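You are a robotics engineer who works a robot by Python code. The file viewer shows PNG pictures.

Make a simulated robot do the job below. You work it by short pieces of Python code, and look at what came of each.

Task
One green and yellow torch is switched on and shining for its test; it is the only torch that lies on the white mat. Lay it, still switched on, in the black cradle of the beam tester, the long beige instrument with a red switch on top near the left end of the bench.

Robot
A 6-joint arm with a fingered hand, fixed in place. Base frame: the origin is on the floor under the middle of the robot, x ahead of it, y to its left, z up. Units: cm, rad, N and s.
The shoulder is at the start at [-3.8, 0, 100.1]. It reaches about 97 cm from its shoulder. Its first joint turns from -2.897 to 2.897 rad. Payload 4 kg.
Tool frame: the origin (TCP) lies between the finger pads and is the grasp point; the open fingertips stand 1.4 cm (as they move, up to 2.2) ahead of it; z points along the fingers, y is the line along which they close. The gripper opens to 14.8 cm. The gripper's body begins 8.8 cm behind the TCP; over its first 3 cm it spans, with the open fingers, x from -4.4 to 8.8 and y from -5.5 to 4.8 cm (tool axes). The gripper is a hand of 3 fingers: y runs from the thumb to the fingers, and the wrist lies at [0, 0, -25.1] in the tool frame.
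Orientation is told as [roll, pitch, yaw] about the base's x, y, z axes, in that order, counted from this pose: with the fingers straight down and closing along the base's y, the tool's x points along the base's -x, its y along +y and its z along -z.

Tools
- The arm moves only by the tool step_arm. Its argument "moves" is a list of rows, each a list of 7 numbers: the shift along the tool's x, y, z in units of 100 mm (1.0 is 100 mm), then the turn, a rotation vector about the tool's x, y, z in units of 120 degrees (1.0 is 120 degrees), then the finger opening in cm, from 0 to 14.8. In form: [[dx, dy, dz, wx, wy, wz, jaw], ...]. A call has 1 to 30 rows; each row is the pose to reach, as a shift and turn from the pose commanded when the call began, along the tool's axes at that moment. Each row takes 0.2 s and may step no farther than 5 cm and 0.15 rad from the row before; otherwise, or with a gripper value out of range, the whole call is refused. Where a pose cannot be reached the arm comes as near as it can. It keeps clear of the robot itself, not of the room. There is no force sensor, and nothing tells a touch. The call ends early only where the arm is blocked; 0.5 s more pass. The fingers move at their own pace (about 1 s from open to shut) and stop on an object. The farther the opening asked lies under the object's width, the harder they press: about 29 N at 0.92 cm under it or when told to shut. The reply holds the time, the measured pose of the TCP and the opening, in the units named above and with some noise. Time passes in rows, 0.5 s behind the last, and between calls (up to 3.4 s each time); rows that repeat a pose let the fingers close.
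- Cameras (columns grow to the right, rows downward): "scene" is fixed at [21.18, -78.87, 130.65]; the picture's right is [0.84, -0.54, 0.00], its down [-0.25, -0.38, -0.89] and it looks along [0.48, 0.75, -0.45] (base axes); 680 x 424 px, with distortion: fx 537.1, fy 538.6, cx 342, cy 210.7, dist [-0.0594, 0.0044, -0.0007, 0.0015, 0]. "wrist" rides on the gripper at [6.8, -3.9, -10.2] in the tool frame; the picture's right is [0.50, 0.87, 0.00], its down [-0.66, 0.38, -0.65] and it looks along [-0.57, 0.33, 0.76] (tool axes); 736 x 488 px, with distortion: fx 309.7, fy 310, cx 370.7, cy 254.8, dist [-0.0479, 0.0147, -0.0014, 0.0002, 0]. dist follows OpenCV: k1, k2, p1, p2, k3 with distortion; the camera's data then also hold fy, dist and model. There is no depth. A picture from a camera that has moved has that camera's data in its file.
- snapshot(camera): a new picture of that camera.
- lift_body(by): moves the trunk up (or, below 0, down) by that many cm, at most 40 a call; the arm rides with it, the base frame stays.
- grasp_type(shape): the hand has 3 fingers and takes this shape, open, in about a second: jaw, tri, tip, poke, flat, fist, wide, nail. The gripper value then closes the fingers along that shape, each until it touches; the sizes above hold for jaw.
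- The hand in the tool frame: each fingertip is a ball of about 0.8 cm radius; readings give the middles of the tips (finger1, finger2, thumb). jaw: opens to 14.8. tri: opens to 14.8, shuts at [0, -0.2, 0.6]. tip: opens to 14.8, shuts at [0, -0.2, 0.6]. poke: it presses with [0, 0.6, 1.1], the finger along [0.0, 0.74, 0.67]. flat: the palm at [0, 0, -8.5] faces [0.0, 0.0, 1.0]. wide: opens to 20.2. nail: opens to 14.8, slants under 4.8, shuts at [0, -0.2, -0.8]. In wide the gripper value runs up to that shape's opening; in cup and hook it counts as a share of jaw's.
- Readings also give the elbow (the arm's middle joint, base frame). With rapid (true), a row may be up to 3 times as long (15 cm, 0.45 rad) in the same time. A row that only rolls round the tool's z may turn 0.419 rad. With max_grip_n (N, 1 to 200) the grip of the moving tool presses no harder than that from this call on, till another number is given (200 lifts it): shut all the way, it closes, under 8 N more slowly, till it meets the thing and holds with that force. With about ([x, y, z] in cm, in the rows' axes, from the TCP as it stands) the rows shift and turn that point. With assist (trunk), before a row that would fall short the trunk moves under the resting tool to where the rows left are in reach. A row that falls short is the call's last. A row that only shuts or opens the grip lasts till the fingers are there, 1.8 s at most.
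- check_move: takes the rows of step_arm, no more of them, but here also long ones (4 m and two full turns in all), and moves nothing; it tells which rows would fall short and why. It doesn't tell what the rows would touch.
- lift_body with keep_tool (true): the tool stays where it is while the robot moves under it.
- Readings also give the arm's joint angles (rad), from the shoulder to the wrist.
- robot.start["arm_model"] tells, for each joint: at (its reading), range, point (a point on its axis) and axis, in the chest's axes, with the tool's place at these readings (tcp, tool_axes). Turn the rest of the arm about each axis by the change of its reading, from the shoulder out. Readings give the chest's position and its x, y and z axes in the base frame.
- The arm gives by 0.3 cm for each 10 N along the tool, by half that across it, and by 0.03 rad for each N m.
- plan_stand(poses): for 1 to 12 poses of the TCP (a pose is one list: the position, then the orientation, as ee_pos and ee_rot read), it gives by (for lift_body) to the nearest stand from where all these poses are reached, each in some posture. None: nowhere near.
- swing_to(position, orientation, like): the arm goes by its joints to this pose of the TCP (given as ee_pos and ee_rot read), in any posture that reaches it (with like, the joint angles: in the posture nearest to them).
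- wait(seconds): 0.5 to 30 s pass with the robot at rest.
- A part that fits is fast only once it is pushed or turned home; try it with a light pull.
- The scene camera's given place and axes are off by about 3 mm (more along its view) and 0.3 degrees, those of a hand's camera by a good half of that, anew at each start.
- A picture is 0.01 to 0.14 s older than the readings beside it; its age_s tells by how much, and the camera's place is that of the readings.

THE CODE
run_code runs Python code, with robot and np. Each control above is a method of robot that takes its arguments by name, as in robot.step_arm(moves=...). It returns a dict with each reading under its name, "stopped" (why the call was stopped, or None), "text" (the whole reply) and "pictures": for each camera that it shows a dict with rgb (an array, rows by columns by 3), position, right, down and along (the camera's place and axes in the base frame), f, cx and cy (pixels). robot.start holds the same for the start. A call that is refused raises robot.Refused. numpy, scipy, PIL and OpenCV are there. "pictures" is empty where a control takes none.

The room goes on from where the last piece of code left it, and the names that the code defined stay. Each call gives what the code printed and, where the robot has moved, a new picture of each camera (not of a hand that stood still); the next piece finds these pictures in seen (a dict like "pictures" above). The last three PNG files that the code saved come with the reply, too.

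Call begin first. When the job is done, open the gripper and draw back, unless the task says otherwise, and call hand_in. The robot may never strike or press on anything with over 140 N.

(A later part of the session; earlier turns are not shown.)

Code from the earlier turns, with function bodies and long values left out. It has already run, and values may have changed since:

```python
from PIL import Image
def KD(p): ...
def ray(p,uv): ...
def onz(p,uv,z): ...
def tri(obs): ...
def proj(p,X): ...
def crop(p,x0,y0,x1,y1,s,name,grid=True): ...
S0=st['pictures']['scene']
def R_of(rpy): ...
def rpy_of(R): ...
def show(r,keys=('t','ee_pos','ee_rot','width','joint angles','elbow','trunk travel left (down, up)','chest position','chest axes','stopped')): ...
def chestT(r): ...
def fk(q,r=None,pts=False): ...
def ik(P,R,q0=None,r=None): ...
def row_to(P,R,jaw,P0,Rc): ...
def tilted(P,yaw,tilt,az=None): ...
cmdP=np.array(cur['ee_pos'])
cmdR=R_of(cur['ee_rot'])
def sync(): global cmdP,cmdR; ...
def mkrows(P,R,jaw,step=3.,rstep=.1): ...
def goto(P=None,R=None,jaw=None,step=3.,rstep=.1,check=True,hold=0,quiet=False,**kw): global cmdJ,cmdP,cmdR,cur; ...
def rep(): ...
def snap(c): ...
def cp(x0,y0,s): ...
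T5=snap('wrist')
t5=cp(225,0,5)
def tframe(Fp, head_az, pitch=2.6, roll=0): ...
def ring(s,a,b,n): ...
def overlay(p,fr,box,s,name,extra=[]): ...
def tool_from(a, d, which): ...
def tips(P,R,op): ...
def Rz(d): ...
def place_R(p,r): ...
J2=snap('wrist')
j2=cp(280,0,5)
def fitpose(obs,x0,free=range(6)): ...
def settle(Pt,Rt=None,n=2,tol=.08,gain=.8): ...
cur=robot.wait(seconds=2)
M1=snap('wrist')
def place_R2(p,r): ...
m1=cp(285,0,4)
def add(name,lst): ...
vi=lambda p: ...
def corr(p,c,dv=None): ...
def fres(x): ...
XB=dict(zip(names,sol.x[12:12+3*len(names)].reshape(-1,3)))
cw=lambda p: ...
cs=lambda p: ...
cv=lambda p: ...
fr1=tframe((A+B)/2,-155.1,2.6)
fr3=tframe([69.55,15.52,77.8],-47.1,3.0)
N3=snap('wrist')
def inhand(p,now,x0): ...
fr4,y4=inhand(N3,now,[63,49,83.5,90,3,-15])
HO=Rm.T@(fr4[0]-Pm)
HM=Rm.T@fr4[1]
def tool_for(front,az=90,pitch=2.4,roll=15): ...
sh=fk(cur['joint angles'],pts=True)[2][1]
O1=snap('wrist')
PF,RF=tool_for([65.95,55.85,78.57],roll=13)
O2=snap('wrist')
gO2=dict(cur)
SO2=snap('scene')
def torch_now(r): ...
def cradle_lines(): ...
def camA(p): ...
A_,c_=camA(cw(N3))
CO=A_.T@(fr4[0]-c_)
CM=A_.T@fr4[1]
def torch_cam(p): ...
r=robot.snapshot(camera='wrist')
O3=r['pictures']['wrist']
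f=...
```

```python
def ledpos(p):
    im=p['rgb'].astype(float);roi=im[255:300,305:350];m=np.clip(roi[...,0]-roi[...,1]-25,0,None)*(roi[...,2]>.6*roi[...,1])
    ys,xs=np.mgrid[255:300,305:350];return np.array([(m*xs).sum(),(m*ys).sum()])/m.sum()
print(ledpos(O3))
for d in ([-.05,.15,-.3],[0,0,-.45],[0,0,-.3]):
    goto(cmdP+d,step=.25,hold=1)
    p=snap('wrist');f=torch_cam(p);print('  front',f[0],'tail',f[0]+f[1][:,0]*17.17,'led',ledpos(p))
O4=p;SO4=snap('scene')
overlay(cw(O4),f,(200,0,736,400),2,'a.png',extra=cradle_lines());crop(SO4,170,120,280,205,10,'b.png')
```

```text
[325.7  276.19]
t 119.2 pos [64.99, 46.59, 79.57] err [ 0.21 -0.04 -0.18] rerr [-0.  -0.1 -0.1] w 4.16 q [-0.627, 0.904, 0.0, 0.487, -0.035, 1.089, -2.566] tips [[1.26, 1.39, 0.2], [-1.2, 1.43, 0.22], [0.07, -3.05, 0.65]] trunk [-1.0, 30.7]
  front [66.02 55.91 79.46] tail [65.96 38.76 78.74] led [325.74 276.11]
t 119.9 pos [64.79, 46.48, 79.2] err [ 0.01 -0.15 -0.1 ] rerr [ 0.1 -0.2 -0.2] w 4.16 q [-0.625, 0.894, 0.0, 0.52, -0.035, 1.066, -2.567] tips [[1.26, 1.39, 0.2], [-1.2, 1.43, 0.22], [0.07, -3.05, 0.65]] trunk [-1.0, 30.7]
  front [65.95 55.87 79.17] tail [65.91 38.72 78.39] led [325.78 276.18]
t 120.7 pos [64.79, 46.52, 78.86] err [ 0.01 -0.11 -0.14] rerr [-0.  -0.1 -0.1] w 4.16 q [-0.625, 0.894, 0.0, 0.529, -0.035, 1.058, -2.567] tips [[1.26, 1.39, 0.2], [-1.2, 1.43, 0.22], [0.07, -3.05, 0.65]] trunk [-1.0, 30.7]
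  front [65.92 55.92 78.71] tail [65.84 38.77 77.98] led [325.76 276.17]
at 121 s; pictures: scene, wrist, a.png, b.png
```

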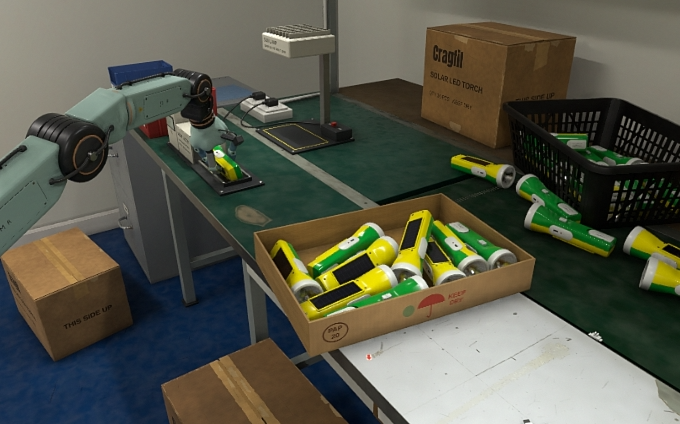

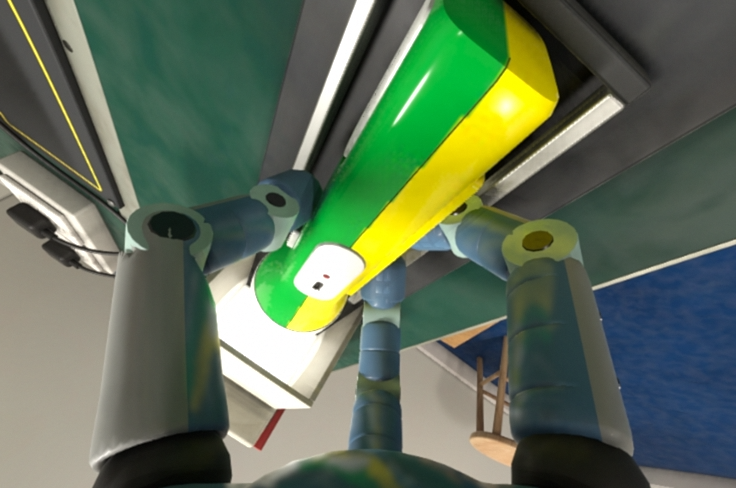

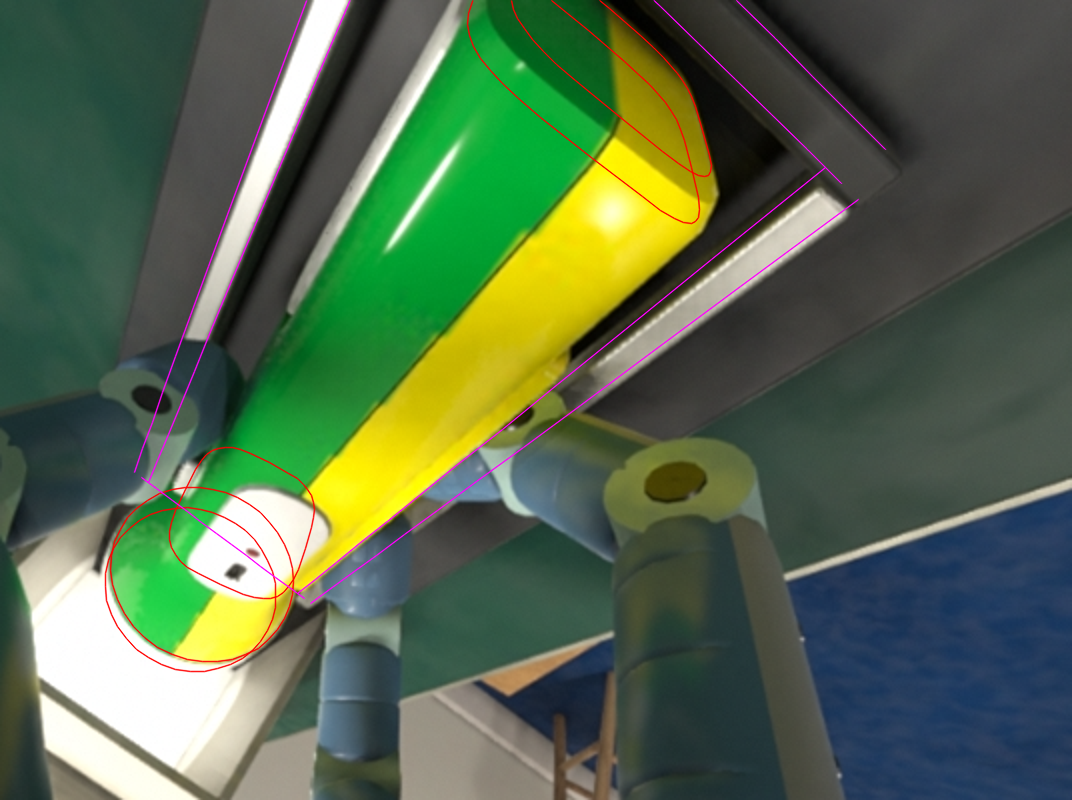

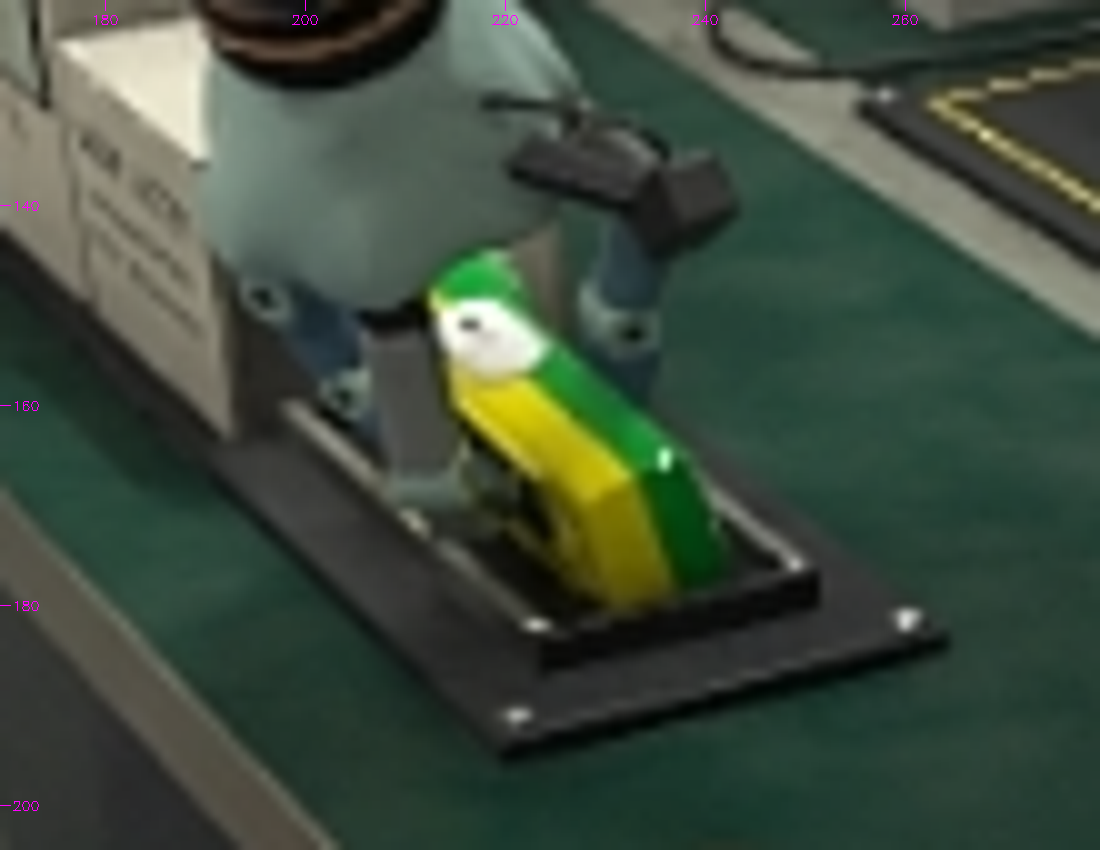

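```python
goto(cmdP+[0.05,0,-.17],step=.2,hold=1)
p=snap('wrist');f=torch_cam(p);print('  front',f[0],'tail',f[0]+f[1][:,0]*17.17,'led',ledpos(p))
Pm=np.array(cur['ee_pos'])
for dz,op in ((0,4.7),(.5,5.8),(1.2,7.4),(2.2,9)): print(dz,op,tips(Pm+[0,0,dz],cmdR,op).ravel())
goto(jaw=4.8,hold=2)
Q1=snap('wrist');crop(snap('scene'),170,120,280,205,10,'a.png')
```

```text
t 121.2 pos [64.95, 46.58, 78.82] err [ 0.12 -0.05 -0.01] rerr [ 0.1 -0.2 -0.1] w 4.16 q [-0.623, 0.895, 0.0, 0.529, -0.033, 1.054, -2.569] tips [[1.24, 1.37, 0.07], [-1.2, 1.43, 0.22], [0.07, -3.05, 0.65]] trunk [-1.0, 30.7]
  front [65.92 55.85 78.55] tail [65.86 38.7  77.84] led [325.16 276.33]
0 4.7 [63.82 44.28 76.89 63.45 49.41 78.7  68.13 46.65 79.26]
0.5 5.8 [63.59 43.84 77.15 63.16 49.87 79.27 68.65 46.63 79.93]
1.2 7.4 [63.26 43.21 77.5  62.73 50.54 80.08 69.41 46.6  80.88]
2.2 9 [62.93 42.57 78.14 62.31 51.21 81.18 70.17 46.56 82.13]
t 122.9 pos [65.08, 46.54, 78.95] err [ 0.25 -0.09  0.12] rerr [-0.1 -0.3 -0.1] w 4.81 q [-0.625, 0.906, 0.0, 0.503, -0.037, 1.072, -2.567] tips [[3.0, 1.45, 0.63], [-2.77, 1.56, 0.65], [0.04, -3.34, 0.62]] trunk [-1.0, 30.7]
at 123 s; pictures: scene, wrist, a.png
```

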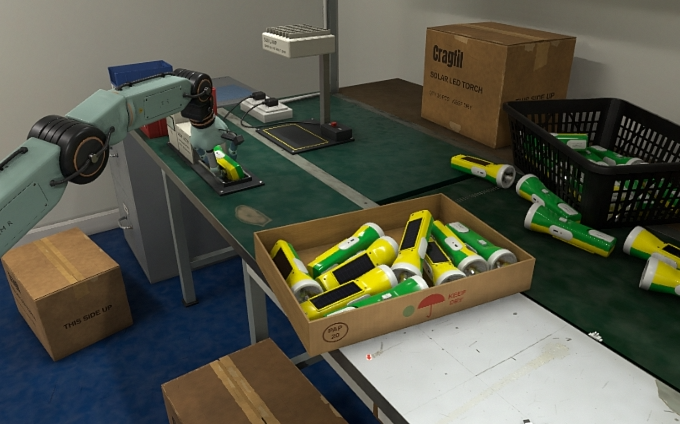

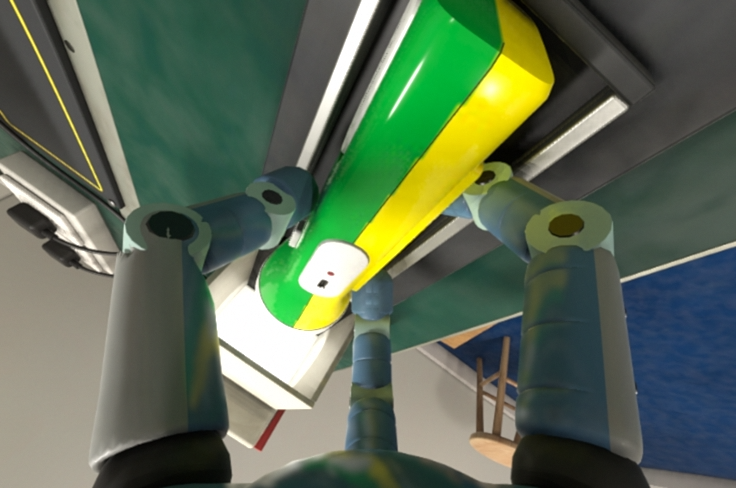

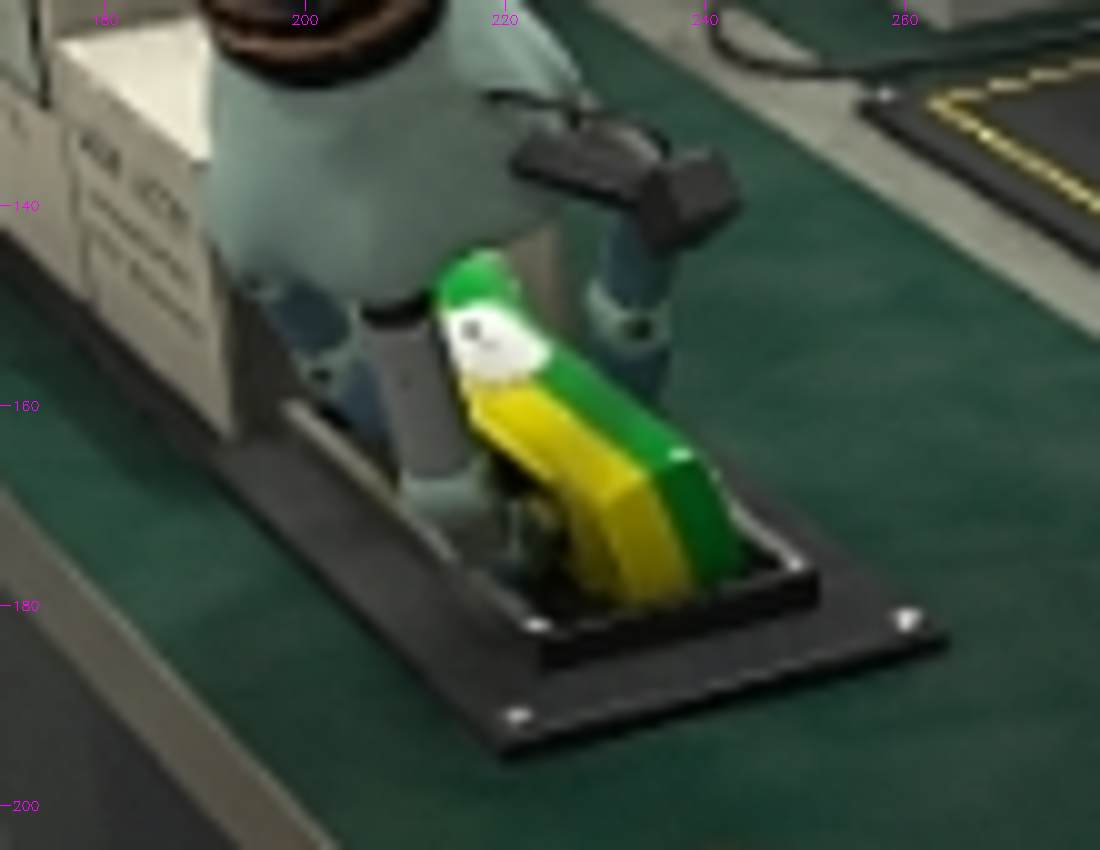

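```python
goto(cmdP+[0,0,.55],jaw=5.7,step=.3,hold=1)
goto(cmdP+[0,0,.7],jaw=7.0,step=.35,hold=1)
goto(cmdP+[0,-.2,1.0],jaw=8.6,step=.5,hold=1)
Q2=snap('wrist');crop(snap('scene'),170,120,280,205,10,'a.png')
goto(cmdP+[-.6,-1.2,2.5],step=.8,hold=1)
Q3=snap('wrist')
Image.fromarray(Q2['rgb']).save('b.png')
```

```text
t 124.0 pos [65.03, 46.57, 79.37] err [ 0.2  -0.06 -0.01] rerr [-0.2 -0.4  0. ] w 5.95 q [-0.625, 0.906, 0.0, 0.492, -0.035, 1.08, -2.573] tips [[3.41, 1.81, 0.61], [-3.2, 1.81, 0.58], [0.0, -3.75, 0.6]] trunk [-1.0, 30.7]
t 125.3 pos [65.1, 46.77, 80.05] err [ 0.27  0.14 -0.03] rerr [ 0.2 -0.5  0.2] w 7.08 q [-0.628, 0.906, 0.0, 0.476, -0.035, 1.091, -2.573] tips [[3.89, 2.34, 0.63], [-3.74, 2.09, 0.66], [-0.06, -4.22, 0.56]] trunk [-1.0, 30.7]
t 126.6 pos [64.79, 46.38, 80.99] err [-0.04 -0.05 -0.09] rerr [-0.  -0.1 -0. ] w 8.86 q [-0.63, 0.901, 0.0, 0.457, -0.037, 1.122, -2.566] tips [[5.06, 3.39, 0.56], [-4.4, 2.48, 0.57], [-0.04, -5.0, 0.54]] trunk [-1.0, 30.7]
t 127.9 pos [64.28, 45.3, 83.4] err [ 0.05  0.07 -0.18] rerr [ 0.  -0.2 -0.2] w 8.55 q [-0.625, 0.827, 0.0, 0.531, -0.033, 1.121, -2.569] tips [[4.46, 2.61, 0.58], [-4.4, 2.48, 0.57], [0.08, -5.1, 0.62]] trunk [-1.0, 30.7]
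at 128 s; pictures: scene, wrist, a.png, b.png
```

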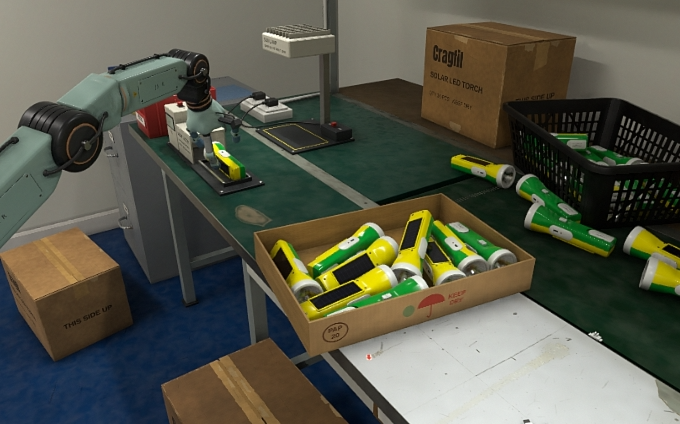

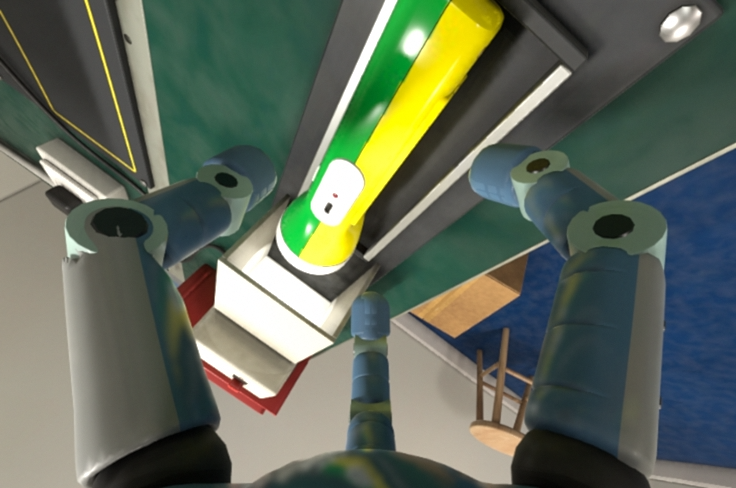

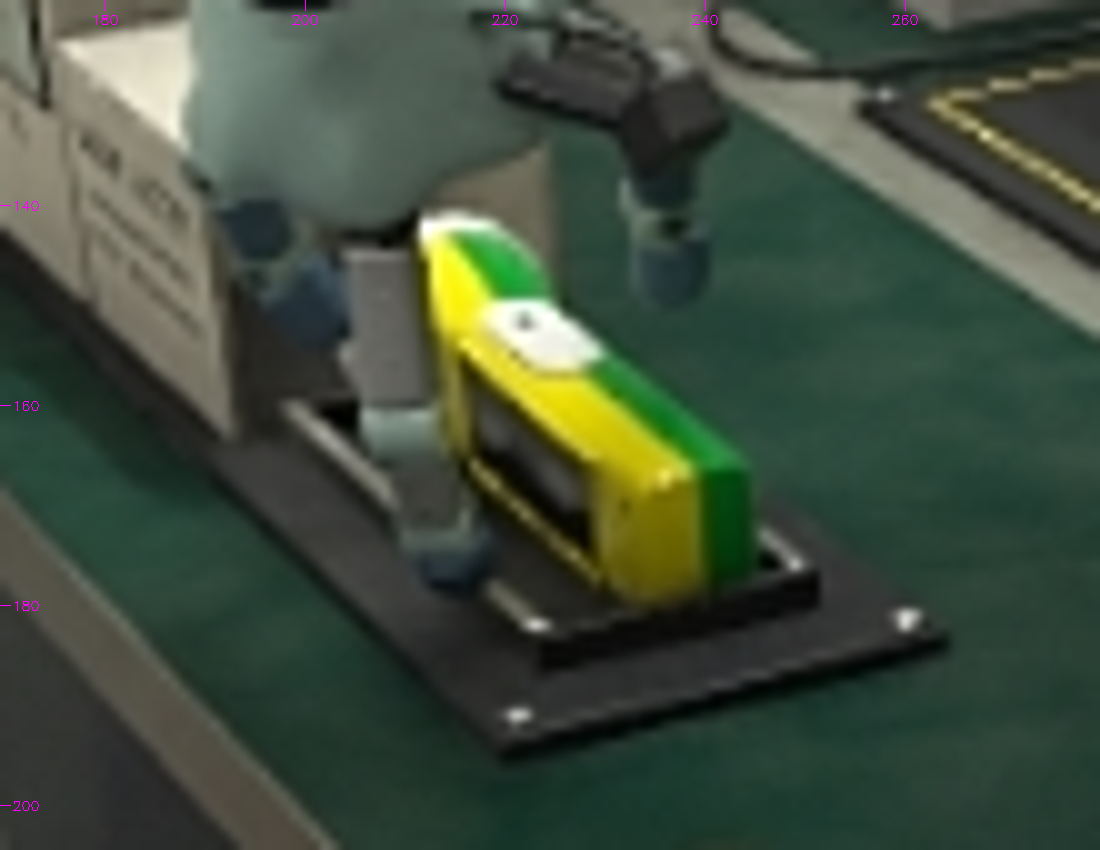

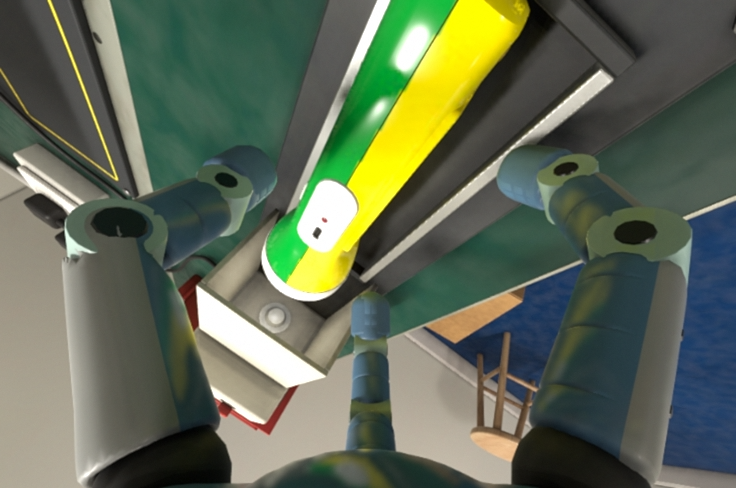

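```python
goto(cmdP+[-2,-3,5],place_R2(20,25),step=1.2,hold=1)
Q4=snap('wrist')
P=[60,43,92]
goto(P,tilted(P,-0.2,25),jaw=14.8,rstep=.12)
Q5=snap('wrist')
Image.fromarray(Q4['rgb']).save('a.png')
crop(snap('scene'),150,90,290,210,8,'b.png')
```

```text
t 129.7 pos [62.29, 42.16, 88.44] err [ 0.06 -0.07 -0.14] rerr [-0.1 -0.1  0. ] w 8.55 q [-0.632, 0.552, 0.0, 0.937, -0.098, 0.904, -2.608] tips [[4.46, 2.61, 0.58], [-4.4, 2.48, 0.57], [0.08, -5.1, 0.62]] trunk [-1.0, 30.7]
t 133.4 pos [60.13, 43.06, 91.83] err [ 0.13  0.06 -0.17] rerr [ 0.  -0.  -0.3] w 14.84 q [-0.7, 0.632, 0.0, 0.668, -0.187, 1.215, -0.691] tips [[7.16, 4.06, 0.63], [-7.12, 4.12, 0.57], [0.05, -8.19, 0.61]] trunk [-1.0, 30.7]
at 133 s; pictures: scene, wrist, a.png, b.png
```

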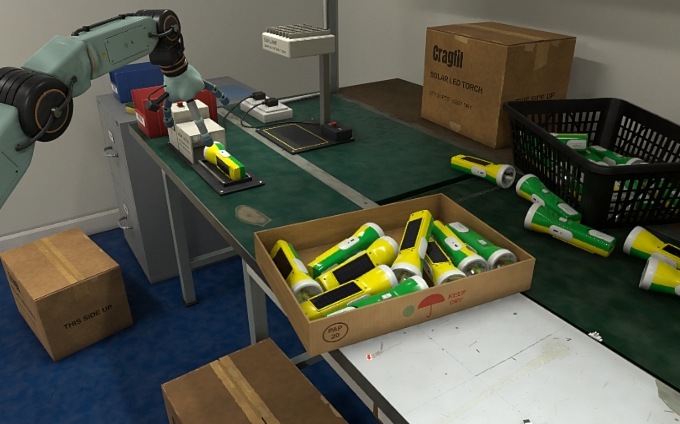

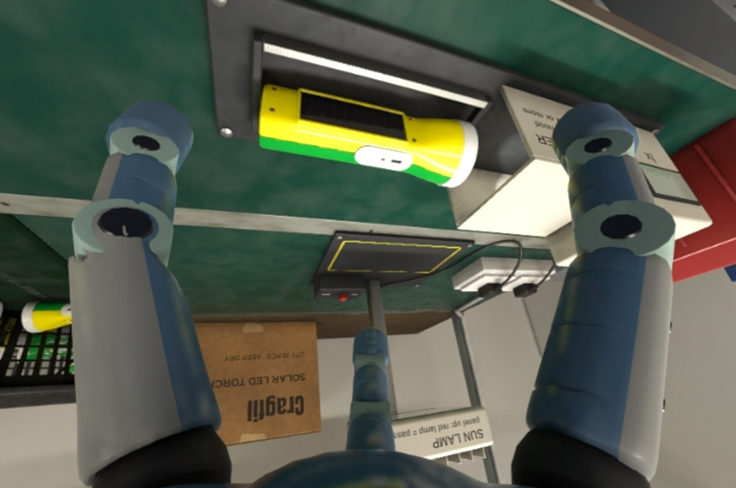

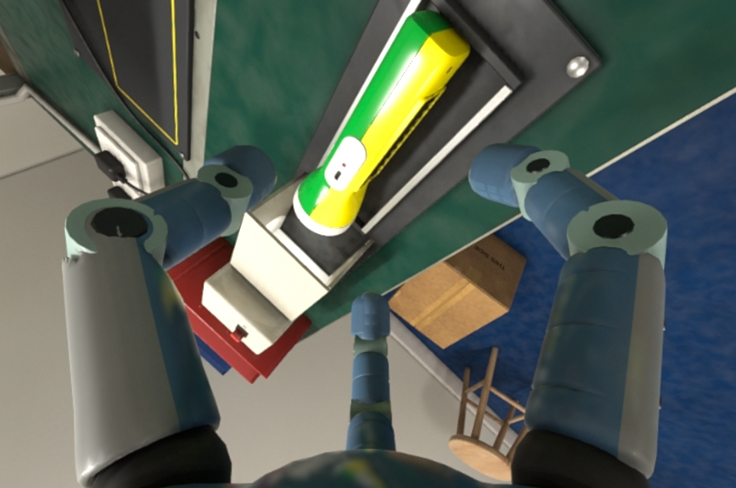

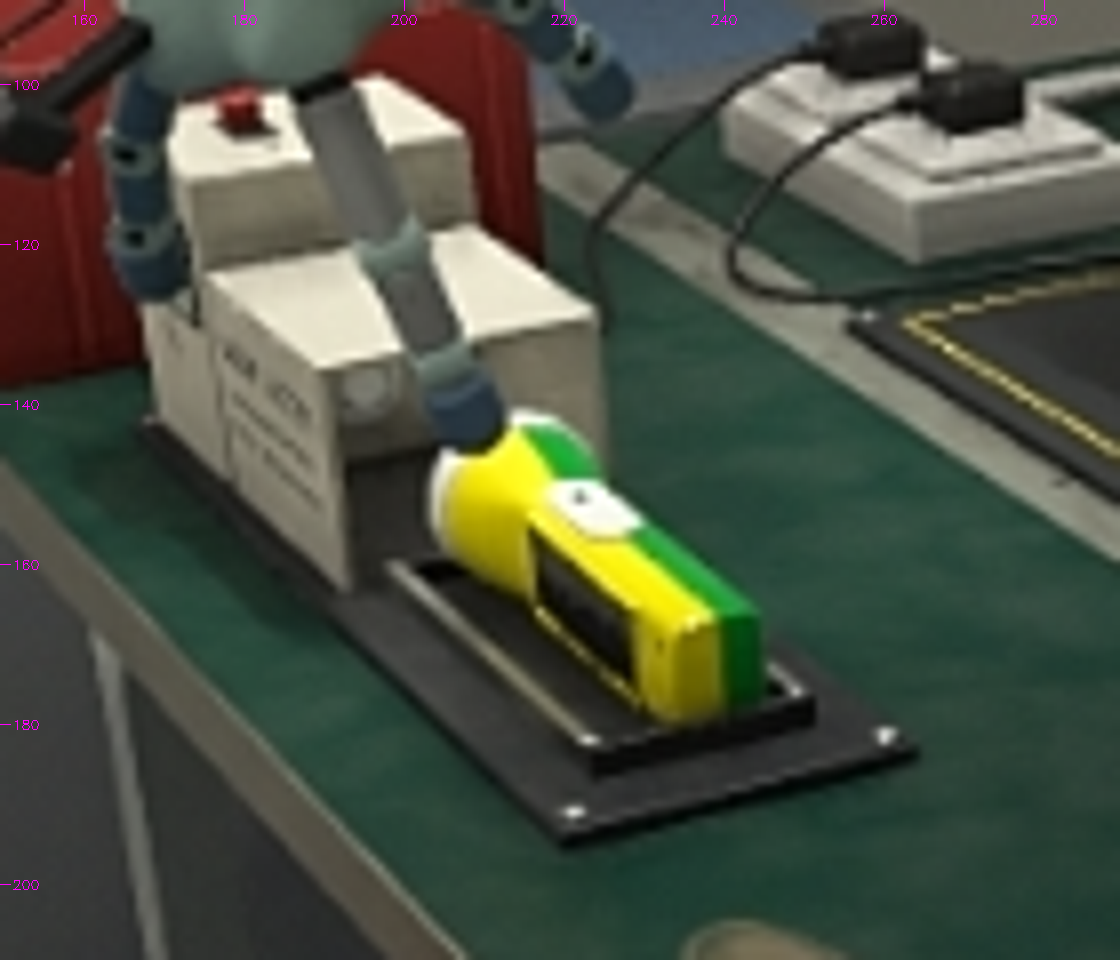

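```python
P=[63,45,90]
goto(P,tilted(P,-2.3,36),rstep=.14)
P=[65,45,89]
goto(P,tilted(P,-3.6,38),rstep=.14)
Q6=snap('wrist')
print(cw(Q6)['position'])
P=[60,53,93]
R=tilted(P,-2.6,40);print(tips(P,R,14.8),np.array(P)+R@[6.8,-3.9,-10.2])
goto(P,R,rstep=.14)
Q7=snap('wrist')
Image.fromarray(Q6['rgb']).resize((1472,976),Image.BICUBIC).save('a.png')
```

```text
t 137.0 pos [63.03, 45.03, 89.72] err [ 0.03  0.03 -0.28] rerr [-0.  -0.  -0.1] w 14.84 q [-0.686, 0.583, 0.0, 0.887, -0.218, 0.855, 1.443] tips [[7.16, 4.06, 0.63], [-7.12, 4.12, 0.57], [0.05, -8.19, 0.61]] trunk [-1.0, 30.7]
t 139.4 pos [64.97, 44.84, 88.96] err [-0.03 -0.16 -0.04] rerr [-0.2  0.2  0.1] w 14.84 q [-0.665, 0.621, 0.0, 0.85, -0.211, 0.82, 2.717] tips [[7.16, 4.06, 0.63], [-7.12, 4.12, 0.57], [0.05, -8.19, 0.61]] trunk [-1.0, 30.7]
[ 66.68  41.24 100.82]
[[67.37 52.44 96.61]
 [57.69 47.24 87.6 ]
 [55.83 60.07 93.41]] [ 57.53  54.47 105.54]
t 141.2 pos [60.12, 53.05, 92.92] err [ 0.12  0.05 -0.08] rerr [ 0.2 -0.1 -0. ] w 14.84 q [-0.801, 0.665, 0.0, 0.707, -0.234, 0.899, 1.831] tips [[7.16, 4.06, 0.63], [-7.12, 4.12, 0.57], [0.05, -8.19, 0.61]] trunk [-1.0, 30.7]
at 141 s; pictures: scene, wrist, a.png
```

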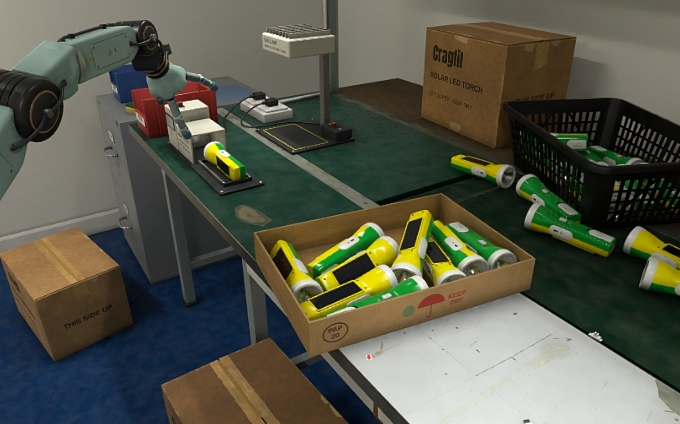

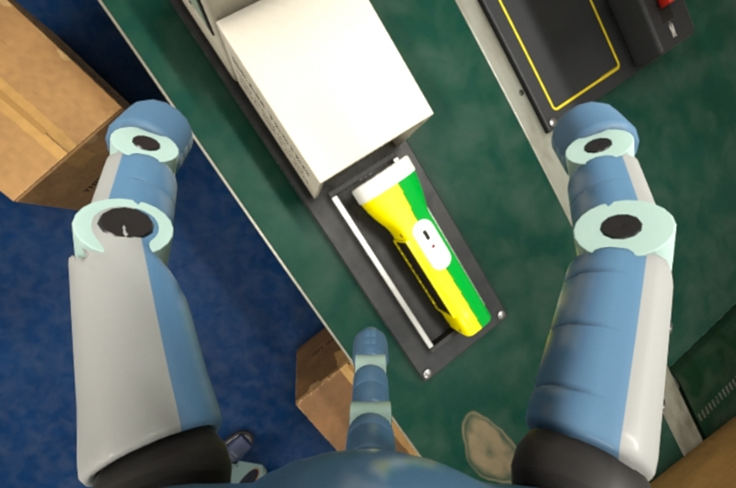

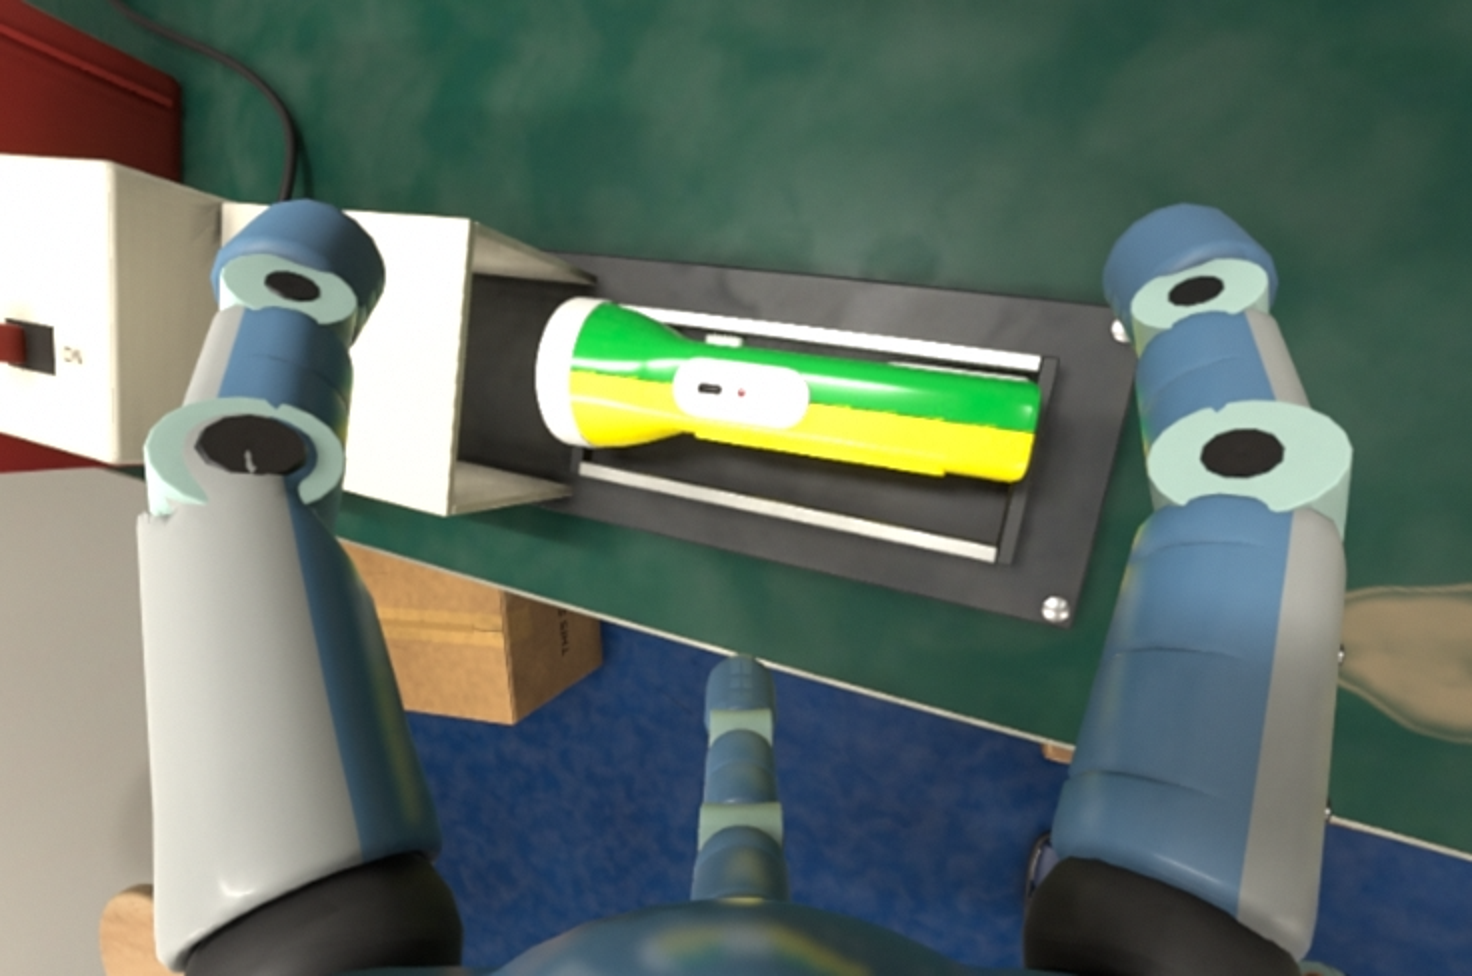

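```python
crop(Q6,255,130,535,260,5,'a.png')
P=[58,58.5,93]
R=tilted(P,-2.6,44);print(tips(P,R,14.8),np.array(P)+R@[6.8,-3.9,-10.2])
goto(P,R,rstep=.14,step=2)
Q8=snap('wrist');print(cw(Q8)['position'])
u,v=proj(cw(Q8),[66.8,55.9,78.6])[0].astype(int)
crop(Q8,u-70,max(v-60,0),u+70,v+60,8,'b.png')
```

```text
[[65.3  57.77 96.72]
 [55.9  53.16 87.11]
 [53.69 65.45 93.87]] [ 55.23  58.93 105.56]
t 142.3 pos [58.08, 58.33, 92.74] err [ 0.08 -0.17 -0.26] rerr [-0.3 -0.2 -0.1] w 14.84 q [-0.867, 0.717, 0.0, 0.668, -0.26, 0.834, 1.902] tips [[7.16, 4.06, 0.63], [-7.12, 4.12, 0.57], [0.05, -8.19, 0.61]] trunk [-1.0, 30.7]
[ 55.46  59.07 105.1 ]
at 142 s; pictures: scene, wrist, a.png, b.png
```

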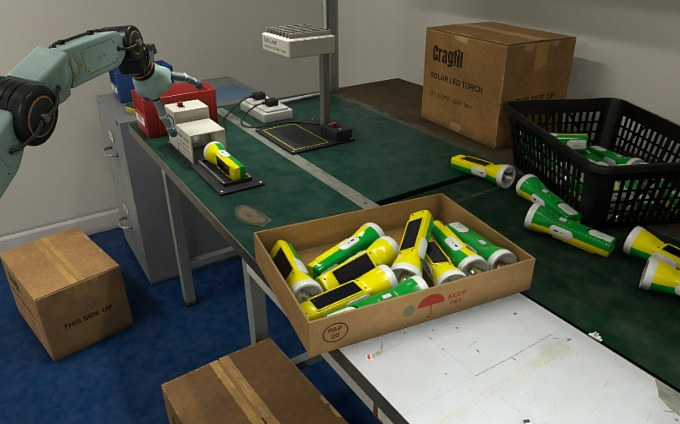

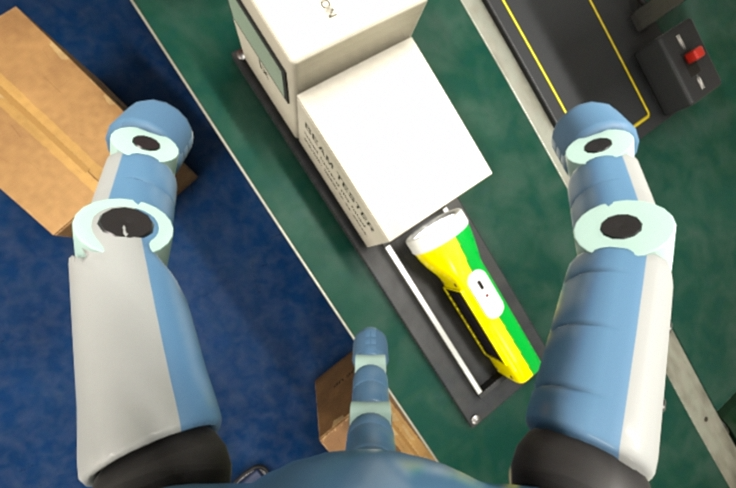

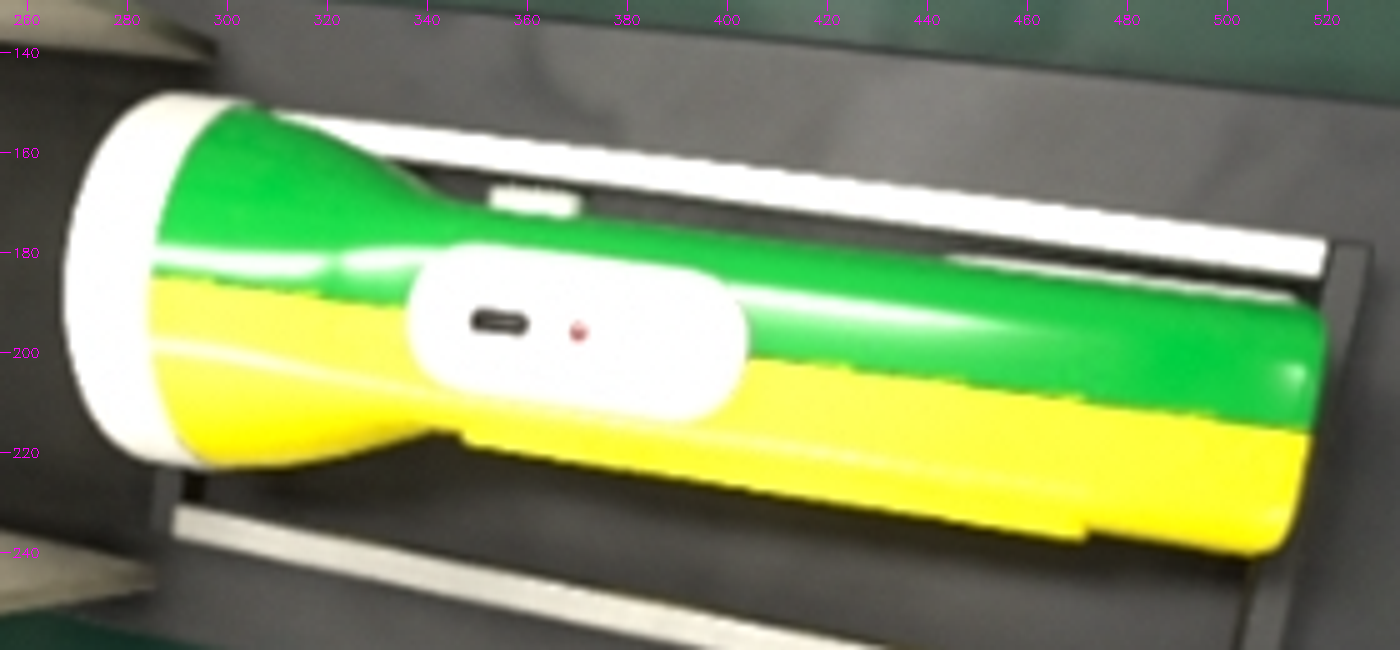

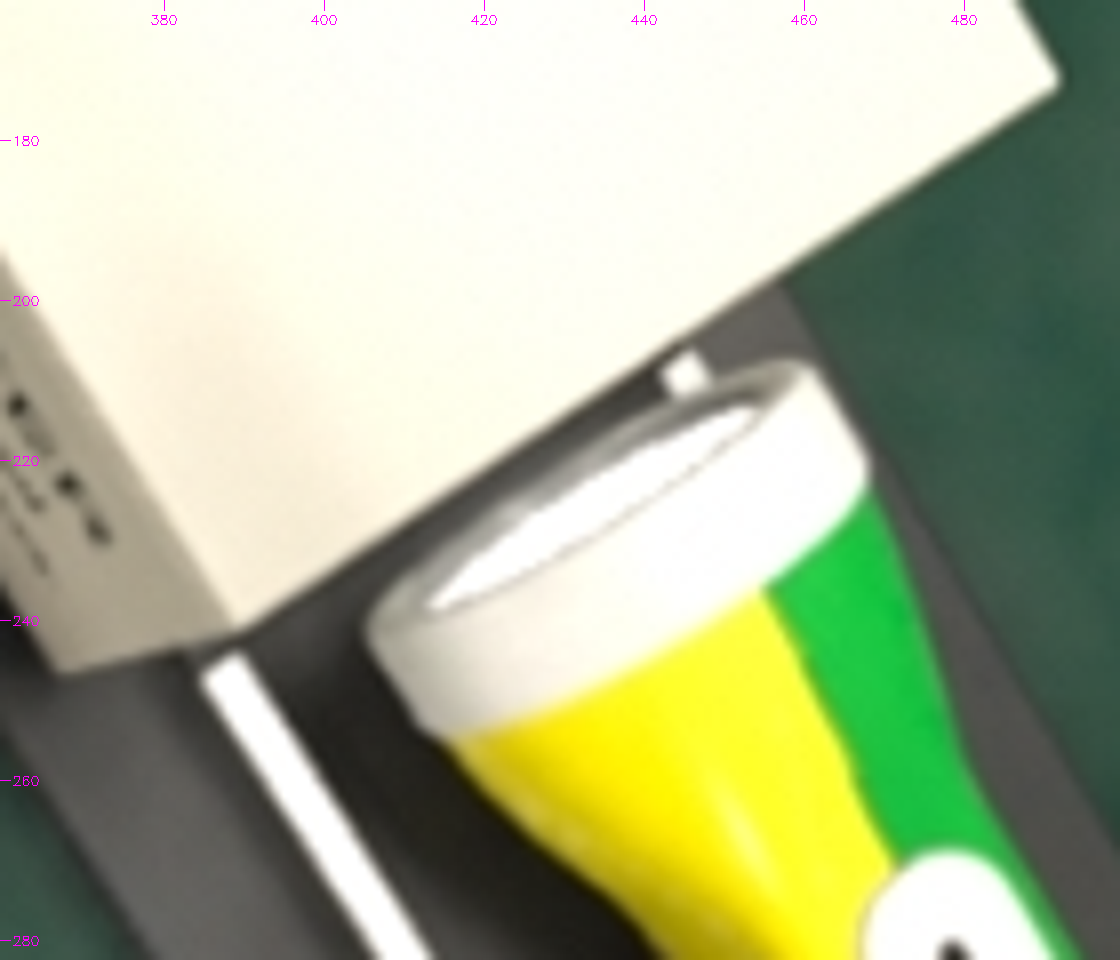

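```python
q6=cp(255,130,5);q8=cp(u-70,max(v-60,0),8)
obsF=[(cw(Q6),'led',q6(578,332)),(cw(Q6),'seamhead',q6(150,277)),(cw(Q6),'plate_head',q6(408,308)),(cw(Q6),'plate_tail',q6(748,357)),(cw(Q6),'rtailseam',q6(1313,433)),
(cw(Q8),'seamhead',q8(762,590)),(cw(Q8),'plate_head',q8(900,864)),(cw(Q8),'led',(486.5,295.5))]
frF,yF=fitpose(obsF,[66.8,55.8,78.6,90,3,0],range(5))
print('front',frF[0],'tail',frF[0]+frF[1][:,0]*17.17)
def slider_s(p,uv,f):
    o,d=ray(p,uv);ol=f[1].T@(o-f[0]);dl=f[1].T@d;return ol+dl*(0.5-ol[2])/dl[2]
print('slider now',slider_s(cw(Q6),q6(492,195),frF),slider_s(cw(Q6),q6(580,203),frF))
print('slider at start',slider_s(cv(T5),t5(355,805),fr1),slider_s(cv(T5),t5(325,714),fr1))
P=[52,42,98]
goto(P,tilted(P,-1.8,30),rstep=.12)
P=[46,22,102]
goto(P,tilted(P,-0.5,20),rstep=.12)
cur=robot.wait(seconds=2);rep()
SE=snap('scene')
dif=np.abs(SE['rgb'].astype(int)-S0['rgb'].astype(int)).max(2)
Image.fromarray(np.clip(dif*3,0,255).astype(np.uint8)).resize((1360,848)).save('a.png')
crop(SE,150,90,290,210,8,'b.png')
```

```text
[66.82 55.71 78.58 91.04  2.7   0.  ] res [-0.46 -0.12  0.11 -0.64 -0.    0.22 -0.32 -0.45  0.04 -0.    0.36  0.4
 -0.8   1.19 -0.06 -0.18]
front [66.82 55.71 78.58] tail [67.13 38.56 77.77]
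slider now [5.55 1.84 0.5 ] [6.92 1.87 0.5 ]
slider at start [5.45 1.91 0.5 ] [6.84 1.91 0.5 ]
t 144.4 pos [51.9, 42.16, 97.9] err [-0.1   0.16 -0.1 ] rerr [-0.1 -0.2 -0.1] w 14.84 q [-0.798, 0.297, 0.0, 1.124, -0.25, 1.028, 1.038] tips [[7.16, 4.06, 0.63], [-7.12, 4.12, 0.57], [0.05, -8.19, 0.61]] trunk [-1.0, 30.7]
t 147.3 pos [46.09, 21.97, 101.79] err [ 0.09 -0.03 -0.21] rerr [ 0.   0.1 -0.2] w 14.84 q [-0.571, -0.075, 0.0, 1.445, -0.178, 1.22, -0.501] tips [[7.16, 4.06, 0.63], [-7.12, 4.12, 0.57], [0.05, -8.19, 0.61]] trunk [-1.0, 30.7]
t 149.3 pos [46.1, 21.98, 101.83] err [ 0.1  -0.02 -0.17] rerr [-0.   0.1 -0.3] w 14.84 q [-0.571, -0.075, 0.0, 1.443, -0.178, 1.22, -0.503] tips [[7.16, 4.06, 0.63], [-7.12, 4.12, 0.57], [0.05, -8.19, 0.61]] trunk [-1.0, 30.7]
at 149 s; pictures: scene, wrist, a.png, b.png
```

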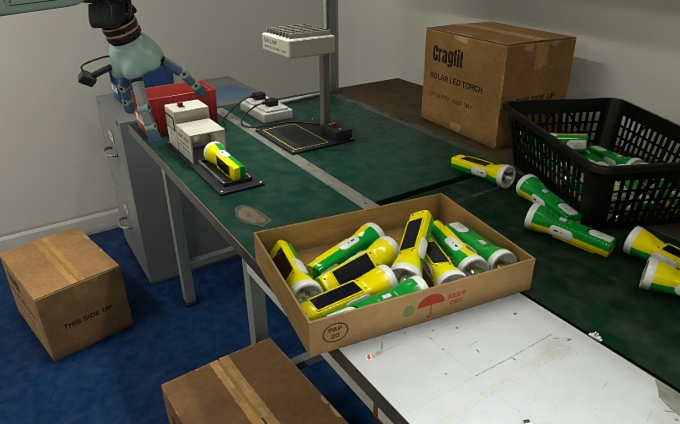

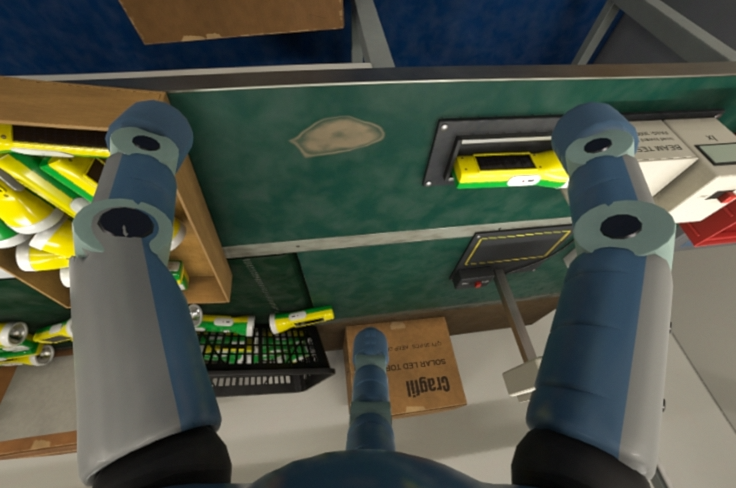

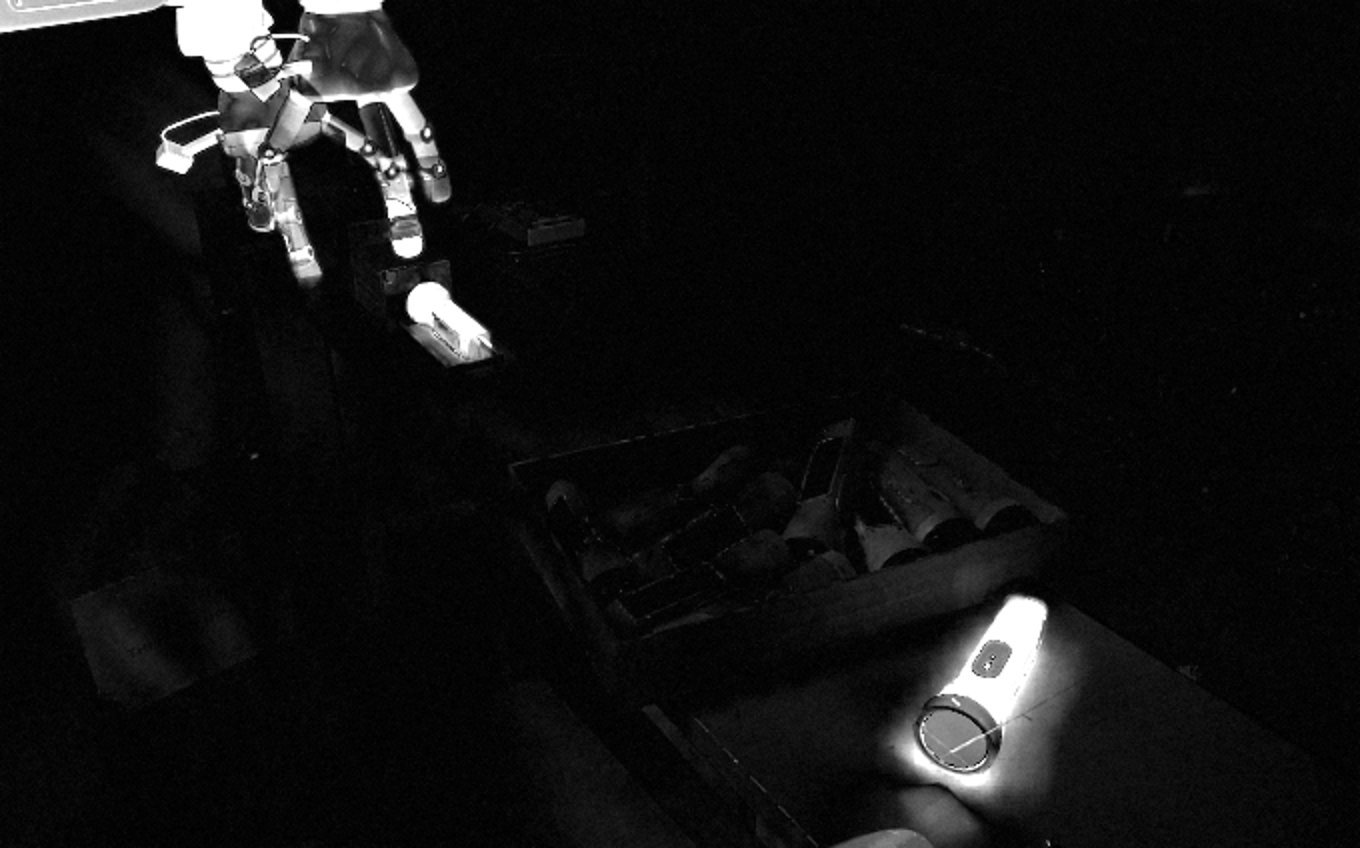

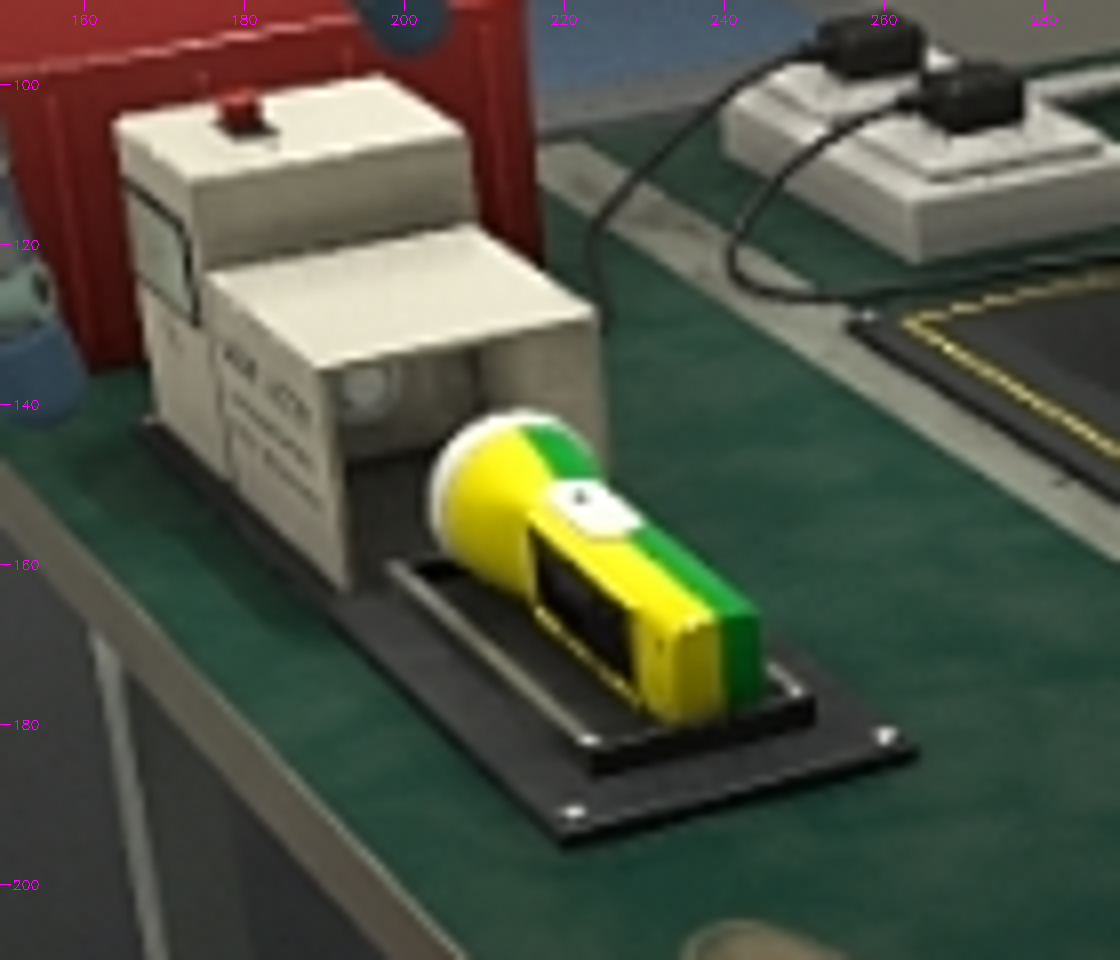

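```python
def rel(p,f,led,a1,a2):
    o,d=ray(p,led);ol=f[1].T@(o-f[0]);dl=f[1].T@d;sl=(ol+dl*(2.23-ol[2])/dl[2])[0]
    return np.round([slider_s(p,a1,f)[0]-sl,slider_s(p,a2,f)[0]-sl],2)
fr2b=tframe([69.95,15.75,77.8],-44.3,3)
print('slider ends relative to LED')
print('start T5',rel(cv(T5),fr1,t5(452,610),t5(355,805),t5(325,714)))
print('bench J2',rel(cv(J2),fr2b,j2(452,417),j2(638,332),j2(588,437)))
print('bench M1',rel(cv(M1),fr3,m1(460,307),m1(626,247),m1(573,339)))
print('cradle Q6',rel(cw(Q6),frF,q6(578,332),q6(492,195),q6(580,203)))
x,y=[int(round(t)) for t in q8(590,510)];print('lens px',Q8['rgb'][y-1:y+2,x-1:x+2].reshape(-1,3).mean(0))
x,y=[int(round(t)) for t in q8(395,620)];print('rim face px',Q8['rgb'][y,x])
print('sensor start/now',S0['rgb'][136:141,193:198].mean((0,1)),SE['rgb'][136:141,193:198].mean((0,1)))
ims=[np.array(Image.fromarray(p['rgb'][115:175,175:245]).resize((700,600),Image.BICUBIC)) for p in (S0,SE)]
Image.fromarray(np.hstack(ims)).save('a.png')
Image.fromarray(np.hstack([p['rgb'][220:440,170:400] for p in (Q1,Q2,Q3)])).resize((1380,440),Image.BICUBIC).save('b.png')
```

```text
slider ends relative to LED
start T5 [-2.16 -0.77]
bench J2 [-2.09 -0.72]
bench M1 [-2.07 -0.72]
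cradle Q6 [-2.08 -0.72]
lens px [255.   255.   254.33]
rim face px [160 157 142]
sensor start/now [87.16 84.8  72.88] [104.92 104.96  93.44]
at 149 s; pictures: a.png, b.png
```

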